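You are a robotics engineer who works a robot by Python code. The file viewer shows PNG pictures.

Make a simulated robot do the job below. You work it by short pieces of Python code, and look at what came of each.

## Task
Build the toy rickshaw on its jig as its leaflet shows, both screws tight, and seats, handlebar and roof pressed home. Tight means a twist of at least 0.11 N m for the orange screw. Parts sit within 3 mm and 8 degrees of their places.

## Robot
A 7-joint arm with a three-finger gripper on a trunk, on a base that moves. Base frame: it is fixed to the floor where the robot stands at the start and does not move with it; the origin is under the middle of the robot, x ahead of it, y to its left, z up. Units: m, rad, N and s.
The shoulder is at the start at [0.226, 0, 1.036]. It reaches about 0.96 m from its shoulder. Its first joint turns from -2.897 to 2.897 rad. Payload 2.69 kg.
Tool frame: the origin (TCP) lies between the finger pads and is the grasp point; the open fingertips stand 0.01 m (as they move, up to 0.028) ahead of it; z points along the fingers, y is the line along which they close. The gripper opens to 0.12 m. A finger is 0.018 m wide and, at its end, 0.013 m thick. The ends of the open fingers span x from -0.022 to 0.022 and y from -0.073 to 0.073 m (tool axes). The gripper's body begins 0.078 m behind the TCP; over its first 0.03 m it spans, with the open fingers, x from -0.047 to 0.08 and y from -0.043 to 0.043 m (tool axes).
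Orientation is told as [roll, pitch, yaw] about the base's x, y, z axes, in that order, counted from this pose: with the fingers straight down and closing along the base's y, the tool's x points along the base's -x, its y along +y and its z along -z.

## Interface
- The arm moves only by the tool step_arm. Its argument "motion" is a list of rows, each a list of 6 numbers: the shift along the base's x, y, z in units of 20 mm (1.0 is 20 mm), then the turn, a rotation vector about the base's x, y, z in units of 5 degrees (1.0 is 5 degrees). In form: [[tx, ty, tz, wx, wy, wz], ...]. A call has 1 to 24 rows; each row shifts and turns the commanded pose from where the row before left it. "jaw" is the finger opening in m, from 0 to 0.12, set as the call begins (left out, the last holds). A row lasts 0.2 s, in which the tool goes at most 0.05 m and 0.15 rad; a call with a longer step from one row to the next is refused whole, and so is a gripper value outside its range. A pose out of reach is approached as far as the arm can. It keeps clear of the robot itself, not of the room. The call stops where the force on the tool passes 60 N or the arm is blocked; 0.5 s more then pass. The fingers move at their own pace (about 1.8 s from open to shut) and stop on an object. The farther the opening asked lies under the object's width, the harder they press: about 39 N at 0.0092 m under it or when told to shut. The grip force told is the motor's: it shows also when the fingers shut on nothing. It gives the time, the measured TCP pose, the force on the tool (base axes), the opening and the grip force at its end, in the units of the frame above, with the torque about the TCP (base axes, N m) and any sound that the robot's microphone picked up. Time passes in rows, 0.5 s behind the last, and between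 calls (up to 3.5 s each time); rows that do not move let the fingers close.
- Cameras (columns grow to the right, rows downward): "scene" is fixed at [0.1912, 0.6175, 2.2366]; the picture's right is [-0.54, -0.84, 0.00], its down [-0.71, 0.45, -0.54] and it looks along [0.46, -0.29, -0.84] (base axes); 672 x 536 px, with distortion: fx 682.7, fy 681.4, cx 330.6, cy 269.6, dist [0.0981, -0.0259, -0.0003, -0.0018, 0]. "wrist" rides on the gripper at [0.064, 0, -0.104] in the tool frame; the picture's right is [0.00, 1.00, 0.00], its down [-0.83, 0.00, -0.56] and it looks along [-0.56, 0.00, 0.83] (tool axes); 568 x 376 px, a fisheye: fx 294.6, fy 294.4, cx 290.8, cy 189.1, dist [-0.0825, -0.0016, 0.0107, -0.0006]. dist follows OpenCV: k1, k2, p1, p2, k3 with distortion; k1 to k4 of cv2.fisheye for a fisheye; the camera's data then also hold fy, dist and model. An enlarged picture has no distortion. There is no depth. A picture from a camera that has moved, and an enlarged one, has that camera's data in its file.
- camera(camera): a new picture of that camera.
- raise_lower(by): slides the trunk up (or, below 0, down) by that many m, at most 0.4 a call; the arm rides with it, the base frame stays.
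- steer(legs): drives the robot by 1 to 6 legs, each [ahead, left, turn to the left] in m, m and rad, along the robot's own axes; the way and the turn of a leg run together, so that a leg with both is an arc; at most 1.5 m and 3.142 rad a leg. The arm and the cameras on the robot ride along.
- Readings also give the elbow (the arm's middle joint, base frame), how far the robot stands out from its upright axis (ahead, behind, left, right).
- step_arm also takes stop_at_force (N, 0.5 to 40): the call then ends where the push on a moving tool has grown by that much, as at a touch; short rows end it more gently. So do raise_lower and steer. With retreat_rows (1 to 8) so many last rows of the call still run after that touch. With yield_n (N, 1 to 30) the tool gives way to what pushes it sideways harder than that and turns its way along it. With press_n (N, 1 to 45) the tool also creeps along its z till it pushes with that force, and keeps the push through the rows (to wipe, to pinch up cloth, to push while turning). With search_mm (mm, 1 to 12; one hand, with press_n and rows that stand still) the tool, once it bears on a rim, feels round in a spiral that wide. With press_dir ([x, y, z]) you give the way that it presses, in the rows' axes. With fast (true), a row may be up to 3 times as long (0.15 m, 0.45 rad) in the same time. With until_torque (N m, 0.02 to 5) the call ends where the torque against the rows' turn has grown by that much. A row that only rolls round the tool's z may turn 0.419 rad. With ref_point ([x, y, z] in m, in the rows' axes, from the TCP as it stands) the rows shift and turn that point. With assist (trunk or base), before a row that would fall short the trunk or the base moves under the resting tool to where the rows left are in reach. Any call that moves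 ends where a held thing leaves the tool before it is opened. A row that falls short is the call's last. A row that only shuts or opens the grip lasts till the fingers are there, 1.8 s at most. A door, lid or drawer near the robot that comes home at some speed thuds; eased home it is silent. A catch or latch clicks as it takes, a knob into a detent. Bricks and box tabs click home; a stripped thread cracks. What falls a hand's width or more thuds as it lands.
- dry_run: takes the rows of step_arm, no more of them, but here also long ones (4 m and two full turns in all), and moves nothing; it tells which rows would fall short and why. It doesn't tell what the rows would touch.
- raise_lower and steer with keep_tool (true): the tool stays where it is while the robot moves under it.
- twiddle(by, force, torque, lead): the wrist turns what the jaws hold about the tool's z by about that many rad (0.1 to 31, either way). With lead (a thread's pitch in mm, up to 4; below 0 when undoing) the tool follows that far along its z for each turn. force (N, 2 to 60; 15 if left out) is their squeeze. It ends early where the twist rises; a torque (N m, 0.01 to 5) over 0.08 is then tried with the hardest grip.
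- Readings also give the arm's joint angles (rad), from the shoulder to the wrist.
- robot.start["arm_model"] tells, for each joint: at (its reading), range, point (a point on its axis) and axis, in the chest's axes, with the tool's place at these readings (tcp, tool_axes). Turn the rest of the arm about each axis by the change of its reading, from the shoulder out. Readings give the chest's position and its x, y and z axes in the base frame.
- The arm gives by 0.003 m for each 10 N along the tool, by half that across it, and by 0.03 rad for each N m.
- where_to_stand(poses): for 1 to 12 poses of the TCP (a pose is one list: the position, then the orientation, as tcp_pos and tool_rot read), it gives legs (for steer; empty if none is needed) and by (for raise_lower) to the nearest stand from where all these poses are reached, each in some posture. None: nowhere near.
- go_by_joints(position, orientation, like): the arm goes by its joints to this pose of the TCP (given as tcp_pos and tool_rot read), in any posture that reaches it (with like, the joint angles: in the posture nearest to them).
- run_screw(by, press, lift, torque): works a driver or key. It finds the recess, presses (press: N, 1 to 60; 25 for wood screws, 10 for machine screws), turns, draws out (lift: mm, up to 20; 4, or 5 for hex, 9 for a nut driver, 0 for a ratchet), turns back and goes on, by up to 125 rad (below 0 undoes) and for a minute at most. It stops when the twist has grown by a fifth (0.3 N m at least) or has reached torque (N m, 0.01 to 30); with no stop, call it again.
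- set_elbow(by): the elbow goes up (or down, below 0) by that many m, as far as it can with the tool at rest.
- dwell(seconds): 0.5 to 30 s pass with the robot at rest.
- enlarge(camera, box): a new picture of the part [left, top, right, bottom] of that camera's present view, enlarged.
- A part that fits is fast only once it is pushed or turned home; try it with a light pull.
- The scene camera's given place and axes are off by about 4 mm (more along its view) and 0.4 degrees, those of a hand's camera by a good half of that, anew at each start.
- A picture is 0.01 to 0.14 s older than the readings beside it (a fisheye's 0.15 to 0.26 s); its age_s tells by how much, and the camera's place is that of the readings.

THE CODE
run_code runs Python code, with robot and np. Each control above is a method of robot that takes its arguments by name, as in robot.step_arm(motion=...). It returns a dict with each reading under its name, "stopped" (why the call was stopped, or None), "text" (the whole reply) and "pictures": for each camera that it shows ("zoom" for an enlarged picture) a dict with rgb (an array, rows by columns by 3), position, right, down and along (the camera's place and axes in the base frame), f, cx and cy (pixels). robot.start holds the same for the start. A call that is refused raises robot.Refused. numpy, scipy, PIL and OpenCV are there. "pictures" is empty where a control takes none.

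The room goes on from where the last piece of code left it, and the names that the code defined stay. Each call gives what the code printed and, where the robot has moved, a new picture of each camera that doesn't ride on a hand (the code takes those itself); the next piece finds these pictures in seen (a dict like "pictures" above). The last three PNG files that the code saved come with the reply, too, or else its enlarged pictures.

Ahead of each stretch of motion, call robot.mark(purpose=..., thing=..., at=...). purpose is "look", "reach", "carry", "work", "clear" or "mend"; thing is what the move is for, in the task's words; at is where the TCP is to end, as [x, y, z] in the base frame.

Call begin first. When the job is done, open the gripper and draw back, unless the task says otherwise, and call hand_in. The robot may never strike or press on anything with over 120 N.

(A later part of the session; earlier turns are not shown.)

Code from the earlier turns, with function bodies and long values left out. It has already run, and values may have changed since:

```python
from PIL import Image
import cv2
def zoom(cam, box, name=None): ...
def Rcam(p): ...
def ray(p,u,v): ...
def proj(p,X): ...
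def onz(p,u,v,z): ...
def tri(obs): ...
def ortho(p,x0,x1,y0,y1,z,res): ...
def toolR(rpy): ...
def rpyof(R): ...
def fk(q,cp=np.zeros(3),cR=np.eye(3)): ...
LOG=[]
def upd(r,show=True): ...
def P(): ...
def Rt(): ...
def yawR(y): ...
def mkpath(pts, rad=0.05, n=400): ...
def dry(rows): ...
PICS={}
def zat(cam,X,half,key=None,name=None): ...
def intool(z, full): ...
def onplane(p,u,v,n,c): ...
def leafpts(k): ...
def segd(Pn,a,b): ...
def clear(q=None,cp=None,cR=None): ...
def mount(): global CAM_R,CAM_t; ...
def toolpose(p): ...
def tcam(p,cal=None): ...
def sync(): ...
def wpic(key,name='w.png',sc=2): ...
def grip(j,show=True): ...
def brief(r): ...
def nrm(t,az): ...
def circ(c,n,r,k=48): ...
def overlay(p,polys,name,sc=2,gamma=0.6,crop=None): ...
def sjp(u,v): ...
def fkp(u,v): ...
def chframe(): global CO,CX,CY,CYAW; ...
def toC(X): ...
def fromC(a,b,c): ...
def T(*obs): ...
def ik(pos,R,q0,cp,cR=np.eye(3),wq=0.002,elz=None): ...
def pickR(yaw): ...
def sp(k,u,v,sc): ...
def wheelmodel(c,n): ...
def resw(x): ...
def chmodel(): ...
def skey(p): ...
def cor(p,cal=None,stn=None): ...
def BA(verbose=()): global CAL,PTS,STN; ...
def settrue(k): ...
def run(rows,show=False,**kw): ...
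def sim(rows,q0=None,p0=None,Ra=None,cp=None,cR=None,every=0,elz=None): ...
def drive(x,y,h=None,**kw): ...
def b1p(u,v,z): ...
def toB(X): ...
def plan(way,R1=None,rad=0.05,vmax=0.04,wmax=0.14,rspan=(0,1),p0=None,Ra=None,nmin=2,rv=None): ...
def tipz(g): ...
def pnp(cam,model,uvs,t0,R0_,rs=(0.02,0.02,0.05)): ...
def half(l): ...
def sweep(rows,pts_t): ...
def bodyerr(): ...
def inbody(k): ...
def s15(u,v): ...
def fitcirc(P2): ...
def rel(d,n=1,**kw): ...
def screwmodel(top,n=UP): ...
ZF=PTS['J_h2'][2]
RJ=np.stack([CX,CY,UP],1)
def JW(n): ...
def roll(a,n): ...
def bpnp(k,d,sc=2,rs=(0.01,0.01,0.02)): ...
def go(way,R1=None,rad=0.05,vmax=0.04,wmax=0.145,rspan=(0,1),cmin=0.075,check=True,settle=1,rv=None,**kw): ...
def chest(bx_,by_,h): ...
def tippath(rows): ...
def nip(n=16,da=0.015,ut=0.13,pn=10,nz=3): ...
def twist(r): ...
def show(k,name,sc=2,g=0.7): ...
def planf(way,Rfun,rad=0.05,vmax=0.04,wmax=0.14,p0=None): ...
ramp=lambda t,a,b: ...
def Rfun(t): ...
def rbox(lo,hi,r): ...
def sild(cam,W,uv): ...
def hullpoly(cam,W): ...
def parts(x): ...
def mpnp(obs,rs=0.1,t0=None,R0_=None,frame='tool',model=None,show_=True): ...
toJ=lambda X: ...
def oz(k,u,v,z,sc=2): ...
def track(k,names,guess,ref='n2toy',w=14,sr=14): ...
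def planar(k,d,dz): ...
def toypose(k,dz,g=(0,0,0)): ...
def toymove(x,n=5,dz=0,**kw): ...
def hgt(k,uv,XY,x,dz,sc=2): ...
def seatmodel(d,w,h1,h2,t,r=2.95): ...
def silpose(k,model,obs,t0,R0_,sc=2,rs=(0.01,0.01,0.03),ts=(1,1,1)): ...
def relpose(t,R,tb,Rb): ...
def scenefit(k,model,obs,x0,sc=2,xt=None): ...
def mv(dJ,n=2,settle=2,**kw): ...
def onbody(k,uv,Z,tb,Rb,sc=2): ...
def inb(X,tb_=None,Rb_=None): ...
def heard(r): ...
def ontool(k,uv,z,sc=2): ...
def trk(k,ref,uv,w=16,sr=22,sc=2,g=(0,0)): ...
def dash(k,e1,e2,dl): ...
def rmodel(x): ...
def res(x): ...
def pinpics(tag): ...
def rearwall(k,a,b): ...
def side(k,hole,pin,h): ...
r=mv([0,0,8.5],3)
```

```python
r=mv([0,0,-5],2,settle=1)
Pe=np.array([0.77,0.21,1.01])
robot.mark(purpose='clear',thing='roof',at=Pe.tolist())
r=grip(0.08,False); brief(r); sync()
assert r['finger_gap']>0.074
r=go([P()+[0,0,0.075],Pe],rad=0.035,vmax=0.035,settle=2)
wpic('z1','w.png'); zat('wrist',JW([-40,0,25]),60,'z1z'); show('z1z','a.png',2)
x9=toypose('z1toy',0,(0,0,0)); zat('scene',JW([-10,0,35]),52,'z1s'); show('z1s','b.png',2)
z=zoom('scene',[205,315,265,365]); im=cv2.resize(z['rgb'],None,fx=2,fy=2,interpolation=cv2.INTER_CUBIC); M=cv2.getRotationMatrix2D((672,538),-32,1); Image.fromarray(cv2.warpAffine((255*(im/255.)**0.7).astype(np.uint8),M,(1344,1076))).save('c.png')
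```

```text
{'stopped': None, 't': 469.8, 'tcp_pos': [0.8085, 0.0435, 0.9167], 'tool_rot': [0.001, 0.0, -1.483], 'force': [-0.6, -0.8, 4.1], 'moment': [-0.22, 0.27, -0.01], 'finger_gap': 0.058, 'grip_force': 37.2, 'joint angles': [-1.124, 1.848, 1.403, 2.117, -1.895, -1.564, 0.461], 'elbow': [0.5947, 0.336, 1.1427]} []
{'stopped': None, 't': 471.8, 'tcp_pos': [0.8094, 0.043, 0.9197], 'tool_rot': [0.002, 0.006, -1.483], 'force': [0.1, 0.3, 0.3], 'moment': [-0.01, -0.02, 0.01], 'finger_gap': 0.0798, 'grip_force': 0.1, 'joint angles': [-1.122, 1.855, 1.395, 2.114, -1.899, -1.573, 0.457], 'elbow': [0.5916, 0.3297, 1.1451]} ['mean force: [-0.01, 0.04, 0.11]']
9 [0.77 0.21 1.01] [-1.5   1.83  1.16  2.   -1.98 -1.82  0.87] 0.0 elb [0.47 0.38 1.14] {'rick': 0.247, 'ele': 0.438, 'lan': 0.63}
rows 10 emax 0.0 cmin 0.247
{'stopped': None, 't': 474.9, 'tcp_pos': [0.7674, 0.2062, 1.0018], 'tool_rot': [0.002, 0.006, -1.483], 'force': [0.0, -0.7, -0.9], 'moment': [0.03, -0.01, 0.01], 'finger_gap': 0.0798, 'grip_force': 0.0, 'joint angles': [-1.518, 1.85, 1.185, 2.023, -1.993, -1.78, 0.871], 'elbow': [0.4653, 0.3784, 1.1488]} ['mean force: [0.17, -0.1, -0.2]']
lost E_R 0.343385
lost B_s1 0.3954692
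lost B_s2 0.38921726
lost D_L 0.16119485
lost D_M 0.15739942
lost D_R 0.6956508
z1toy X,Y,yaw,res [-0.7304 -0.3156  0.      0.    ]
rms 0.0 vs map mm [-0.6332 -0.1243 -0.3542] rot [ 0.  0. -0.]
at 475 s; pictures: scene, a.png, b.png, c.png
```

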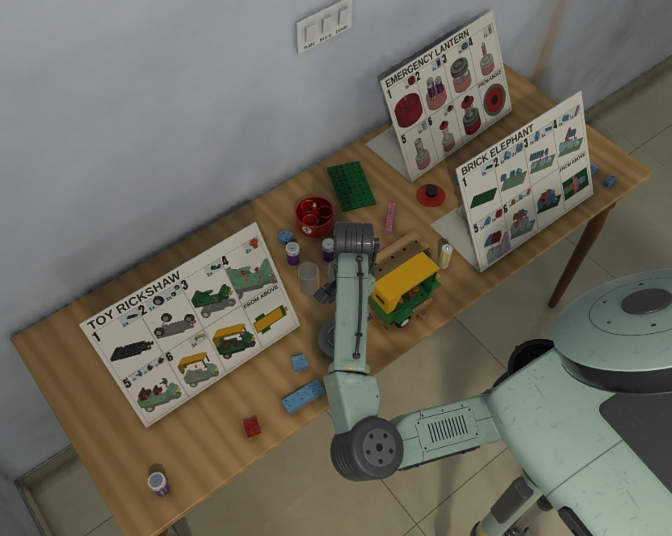

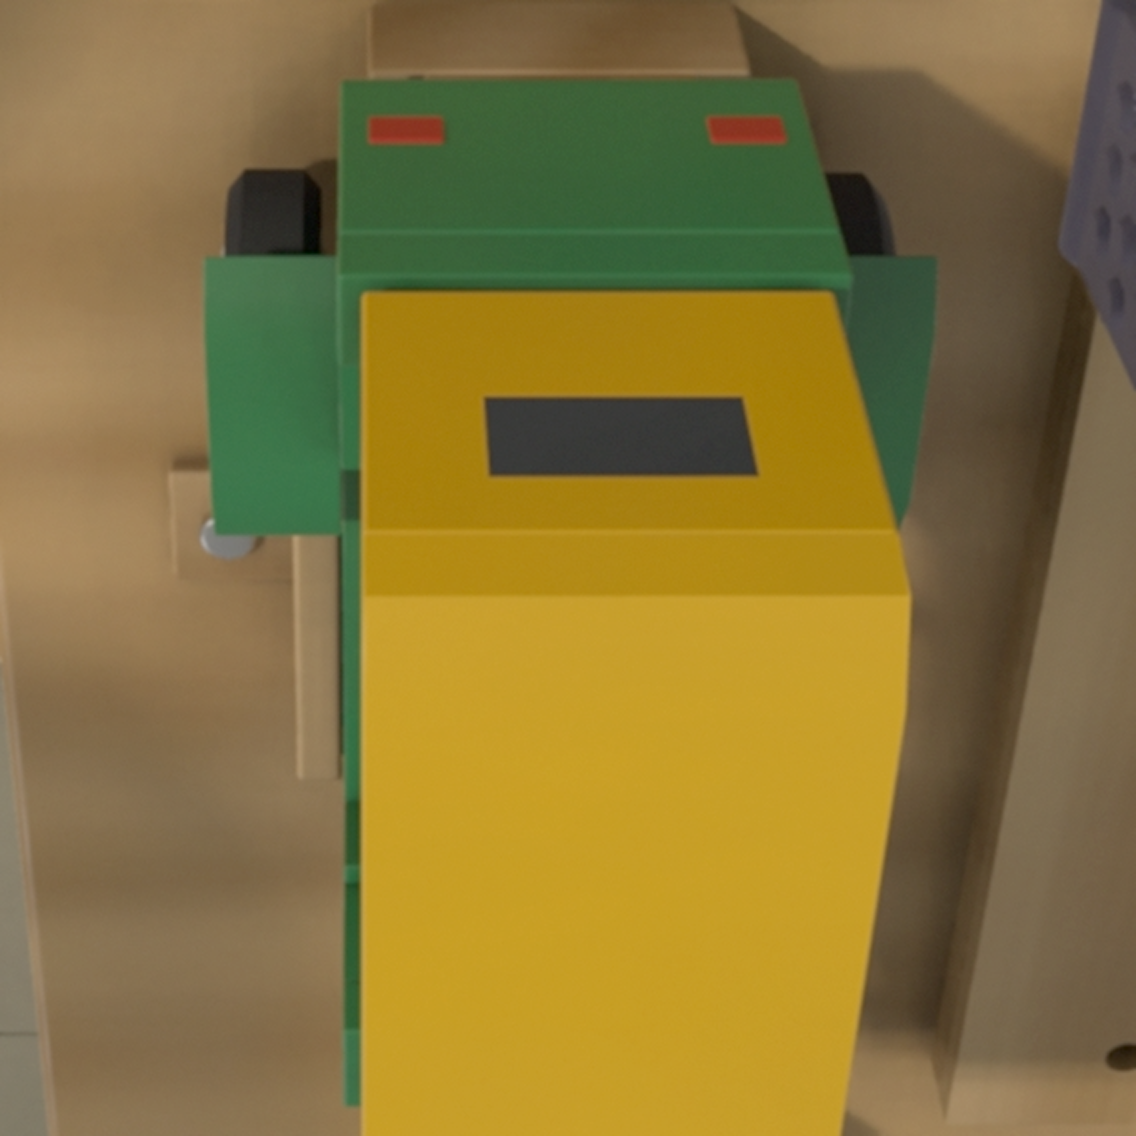

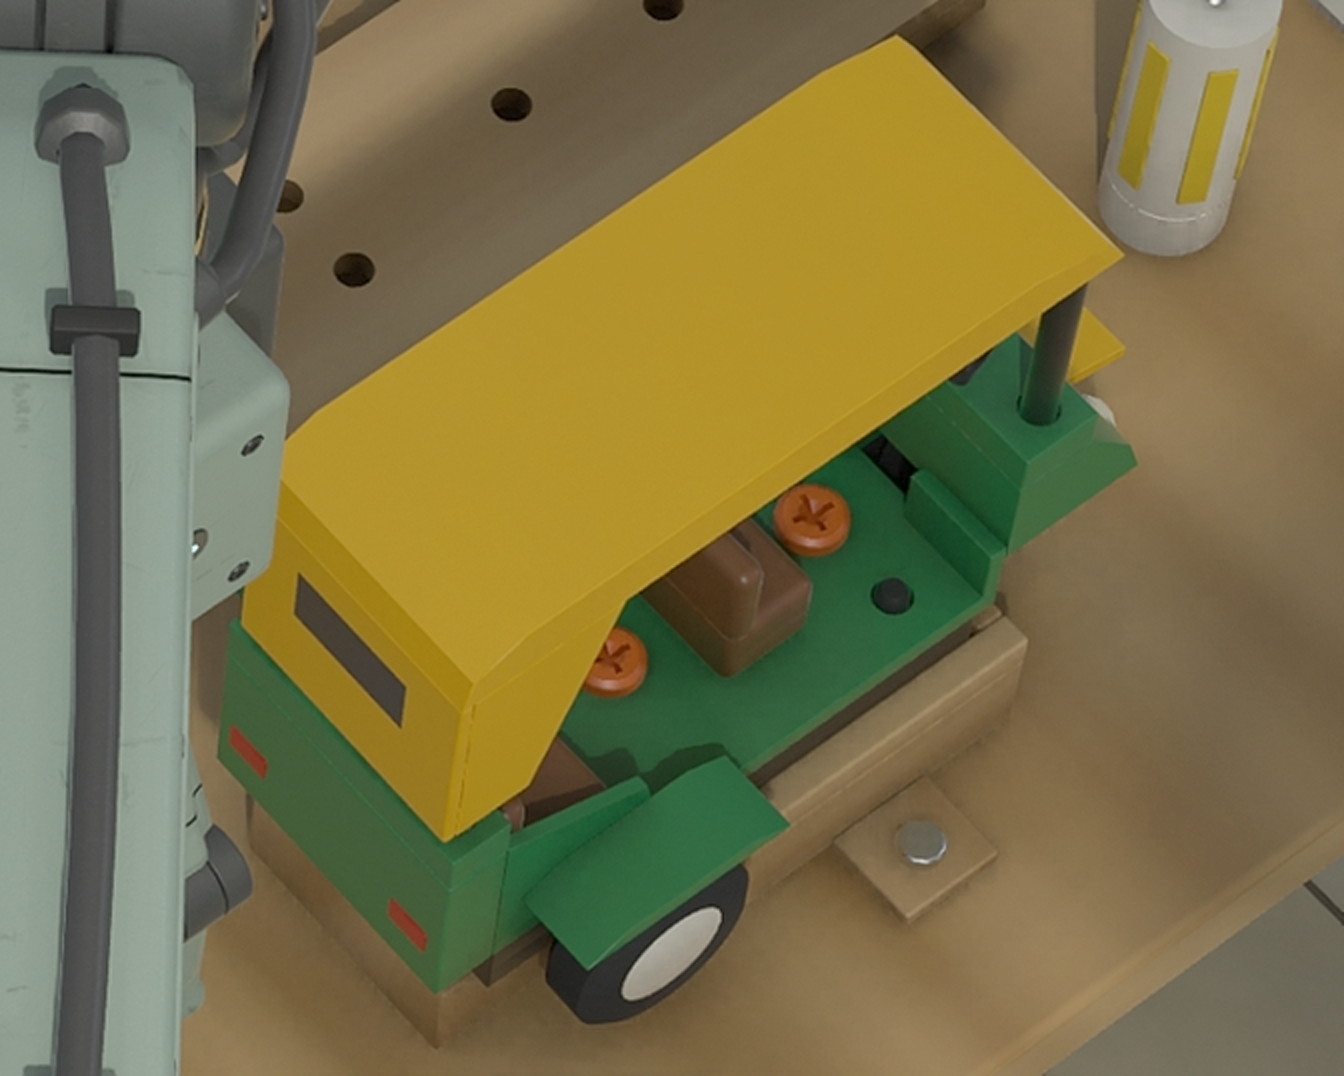

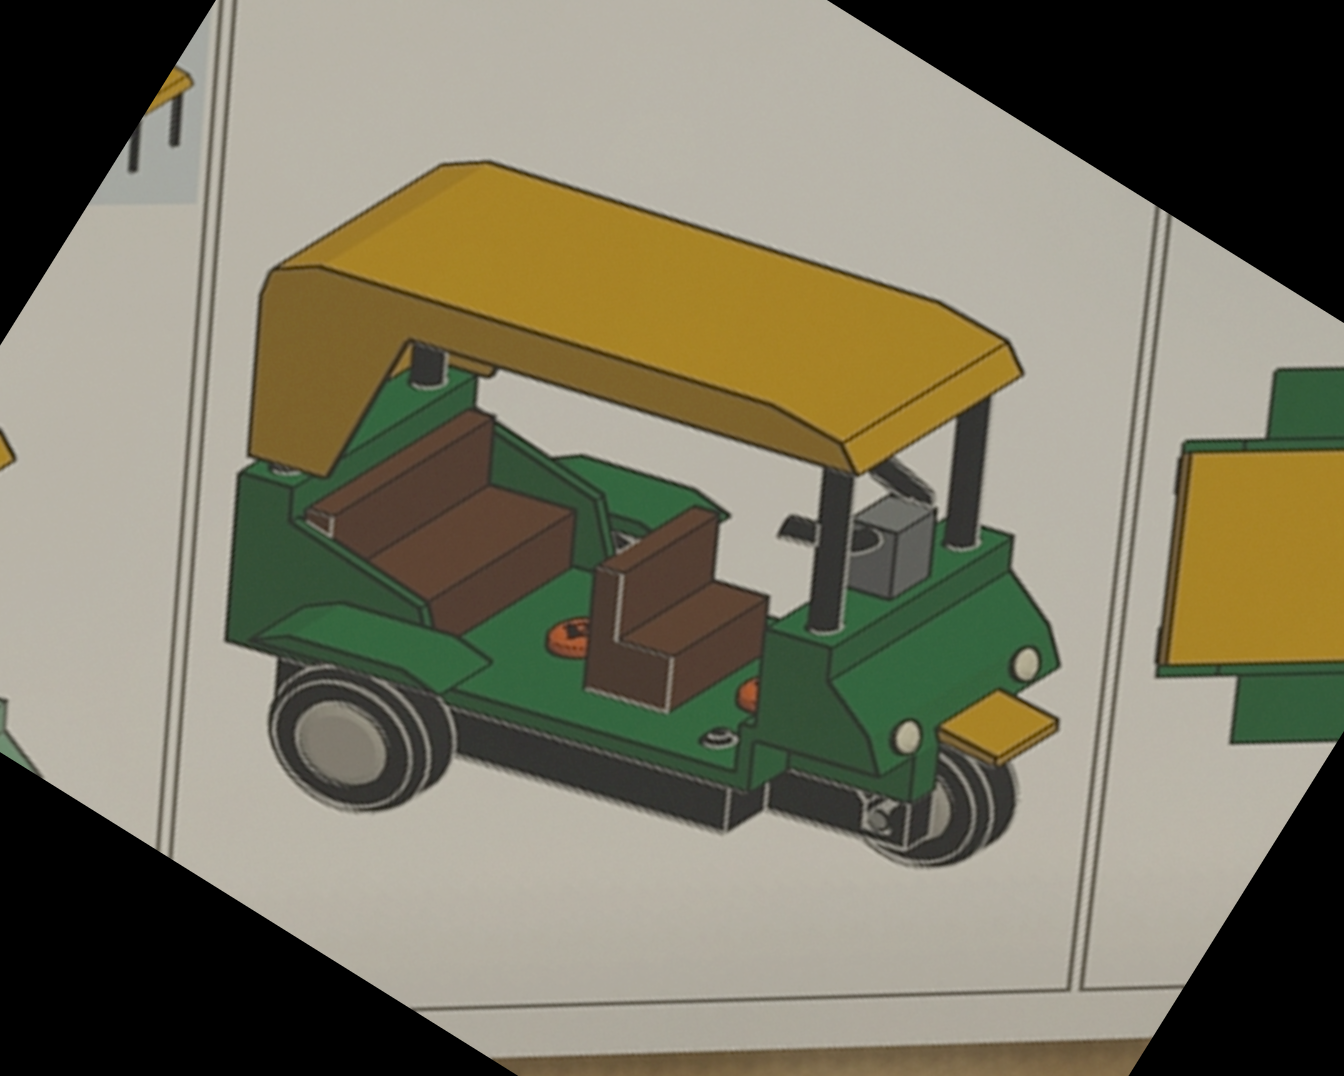

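```python
def cross(k,arms,ref,refang,sc,zs=5.0):
    c=cor(k); f=lambda uv,h: toJ(onz(c,(uv[0]+.5)/sc-.5,(uv[1]+.5)/sc-.5,ZF+h/1000))
    d=f(arms[1],zs)-f(arms[0],zs); e=f(ref[1],ref[2])-f(ref[0],ref[2]); return round(np.degrees(np.arctan2(d[1],d[0])-np.arctan2(e[1],e[0])+refang)%90,1)
print('rear tight',cross('f0z',[(384,257),(421,241)],[(474,314),(147,307),0],np.arctan2(-41.9,56.8),1),'later',cross('n16z',[(741,521),(801,533)],[(924,596),(960,440),0],np.pi/2,2))
print('front tight',cross('f8z',[(270,346),(329,324)],[(116,206),(253,102),0],np.pi/2,1),'later',cross('q7z',[(271,400),(349,417)],[(582,808),(589,303),44.3],np.pi/2,2))
c=cor('z1z')
def onX(uv,X):
    o,d=ray(c,(uv[0]+.5)/2-.5,(uv[1]+.5)/2-.5); o=toJ(o); d=RJ.T@d; return (o+d*(X-o[0])/d[0]).round(1)
print('body',onX((341,81),-94.6),onX((797,80),-94.6),'R wheel',onX((227,215),-72),onX((321,200),-72))
c=cor('z1s')
def hz(uv,XY): return hgt('z1s',uv,XY,(-0.6,-0.3,-0.002),0)
print('roof front tip',hz((1125,256),[-16.5+79.4,-28.8])[2]-60.2,'rear corner',hz((446,841),[-16.5-77.1,-28.8])[2]-13.7)
now=robot.camera(camera='scene')['pictures']['scene']['rgb']; s0=robot.start['pictures']['scene']['rgb']
Image.fromarray(np.hstack([s0,now])).save('a.png')
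ims=[cv2.resize(PICS['m6seat']['rgb'][450:568,170:288],(560,560),interpolation=cv2.INTER_CUBIC),cv2.resize(PICS['q7z']['rgb'][80:300,340:560],(560,560),interpolation=cv2.INTER_CUBIC),cv2.resize(PICS['z1s']['rgb'][190:280,400:490],(560,560),interpolation=cv2.INTER_CUBIC)]
Image.fromarray((255*(np.hstack(ims)/255.)**0.5).astype(np.uint8)).save('b.png')
print([(l['t'],l.get('heard')) for l in LOG if l.get('heard')])
```

```text
rear tight 77.2 later 78.9
front tight 75.3 later 77.0
body [-94.6 -31.6  -7.8] [-94.6  32.5  -8. ] R wheel [-72.  -48.3  -8.4] [-72.  -34.7 -12.5]
roof front tip 34.0 rear corner 34.599999999999994
[(424.7, 'snap'), (437.6, 'snap'), (451.2, 'snap'), (468.0, 'snap')]
at 475 s; pictures: a.png, b.png
```

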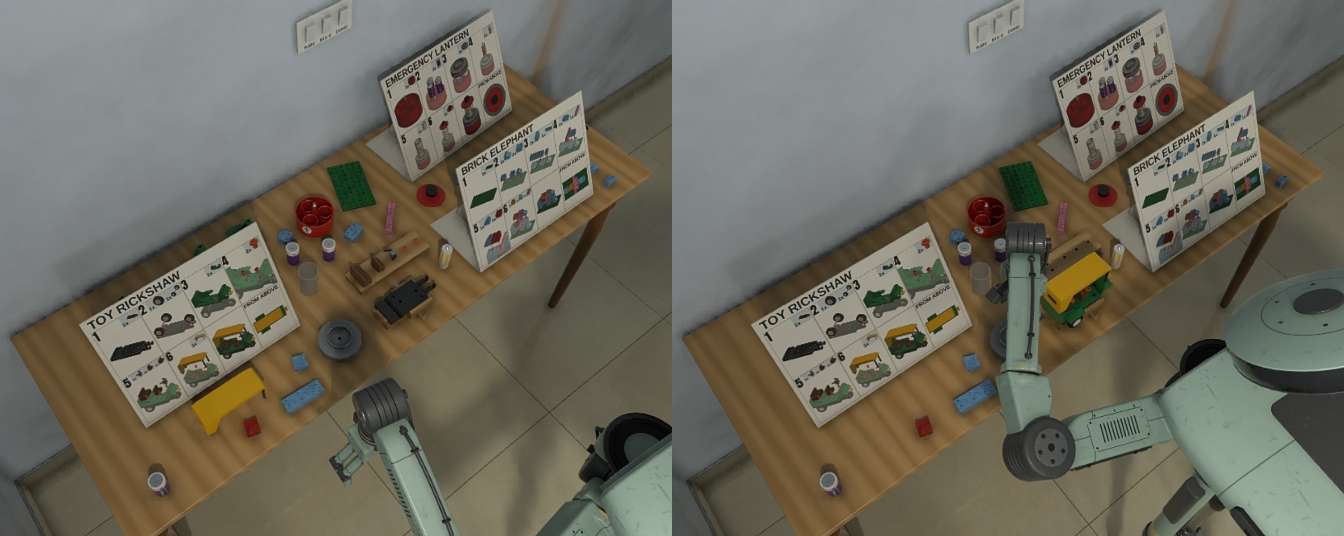

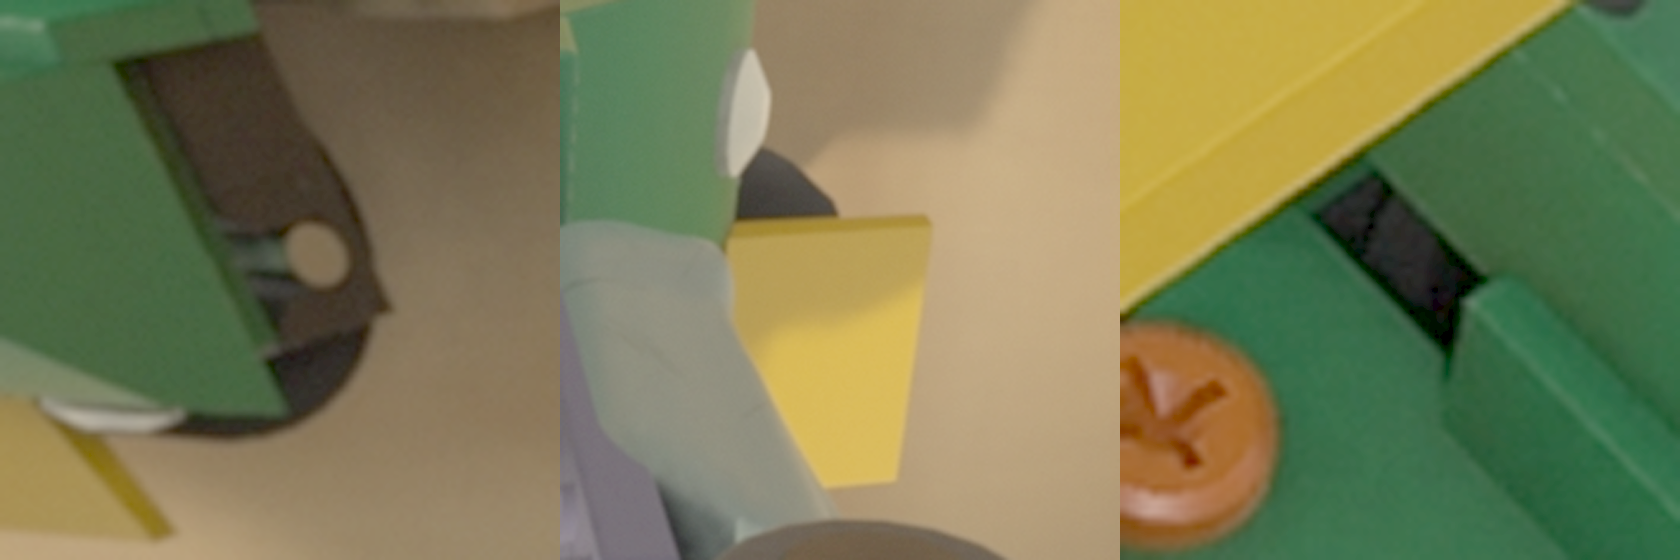

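```python
c=cor('z1z')
def onZ(uv,Z):
    o,d=ray(c,(uv[0]+.5)/2-.5,(uv[1]+.5)/2-.5); o=toJ(o); d=RJ.T@d; return (o+d*(Z-o[2])/d[2]).round(1)
a=onZ((246,170),-21); b=onZ((862,173),-21); bb=(onZ((341,81),-6)+onZ((797,80),-6))/2; print(a,b,'axle off centre',(a[1]+b[1])/2-bb[1])
def crossang(k,uv,ref,refang,sc):
    c=cor(k); f=lambda uv,h: onz(c,(uv[0]+.5)/sc-.5,(uv[1]+.5)/sc-.5,ZF+h/1000); C=f(uv,5); im=PICS[k]['rgb'].astype(np.float32); best=None
    th=np.radians(np.arange(0,360,0.5)); rr=np.array([2.9,3.2,3.5,3.8])/1000; tool_x=-(np.array(c['position'])-C); 
    from scipy.ndimage import map_coordinates,gaussian_filter1d
    for dx in np.arange(-0.8,0.81,0.1):
        for dy in np.arange(-0.8,0.81,0.1):
            W=(C+[dx/1000,dy/1000,0])+np.stack([np.outer(rr,np.cos(th)),np.outer(rr,np.sin(th)),np.zeros((4,len(th)))],-1).reshape(-1,3); q=proj(c,W)
            v=map_coordinates(im[...,0],[q[:,1],q[:,0]],order=1).reshape(4,-1).mean(0); v=gaussian_filter1d(v,5,mode='wrap').reshape(4,180)
            hid=np.abs((np.degrees(th)-np.degrees(np.arctan2(tool_x[1],tool_x[0]))+180)%360-180).reshape(4,180)<45
            s_=(v*~hid).sum(0)/(~hid).sum(0)
            if best is None or s_.min()<best[0]: best=(s_.min(),s_.argmin()*0.5)
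    e=f(ref[1],ref[2])-f(ref[0],ref[2]); return round((best[1]-np.degrees(np.arctan2(e[1],e[0])-refang))%90,1)
pa=np.arctan2(-41.9,56.8)
print('rear: after run_screw',crossang('k4',(403,261),[(478,346),(94,307),0],pa,1),'nip',crossang('f0z',(403,247),[(474,314),(147,307),0],pa,1),'after lift',crossang('f1z',(445,237),[(502,321),(177,264),0],pa,1),'later',crossang('n16z',(770,526),[(756,361),(1099,661),0],pa,2))
print('front: after run_screw',crossang('f6z',(300,323),[(137,163),(290,87),0],np.pi/2,1),'nip',crossang('f8z',(299,334),[(116,206),(253,102),0],np.pi/2,1),'later',crossang('n11z',(1055,461),[(861,525),(889,382),0],np.pi/2,2),crossang('q7z',(311,408),[(582,808),(589,303),44.3],np.pi/2,2))
```

```text
[-72. -46. -21.] [-71.4  46.2 -21. ] axle off centre -0.14999999999999858
rear: after run_screw 75.9 nip 76.1 after lift 76.7 later 76.3
front: after run_screw 77.6 nip 76.2 later 77.5 77.7
at 475 s; pictures: none, as the robot has not moved
```

Request:
hand_in()

```text
Handed in.
```

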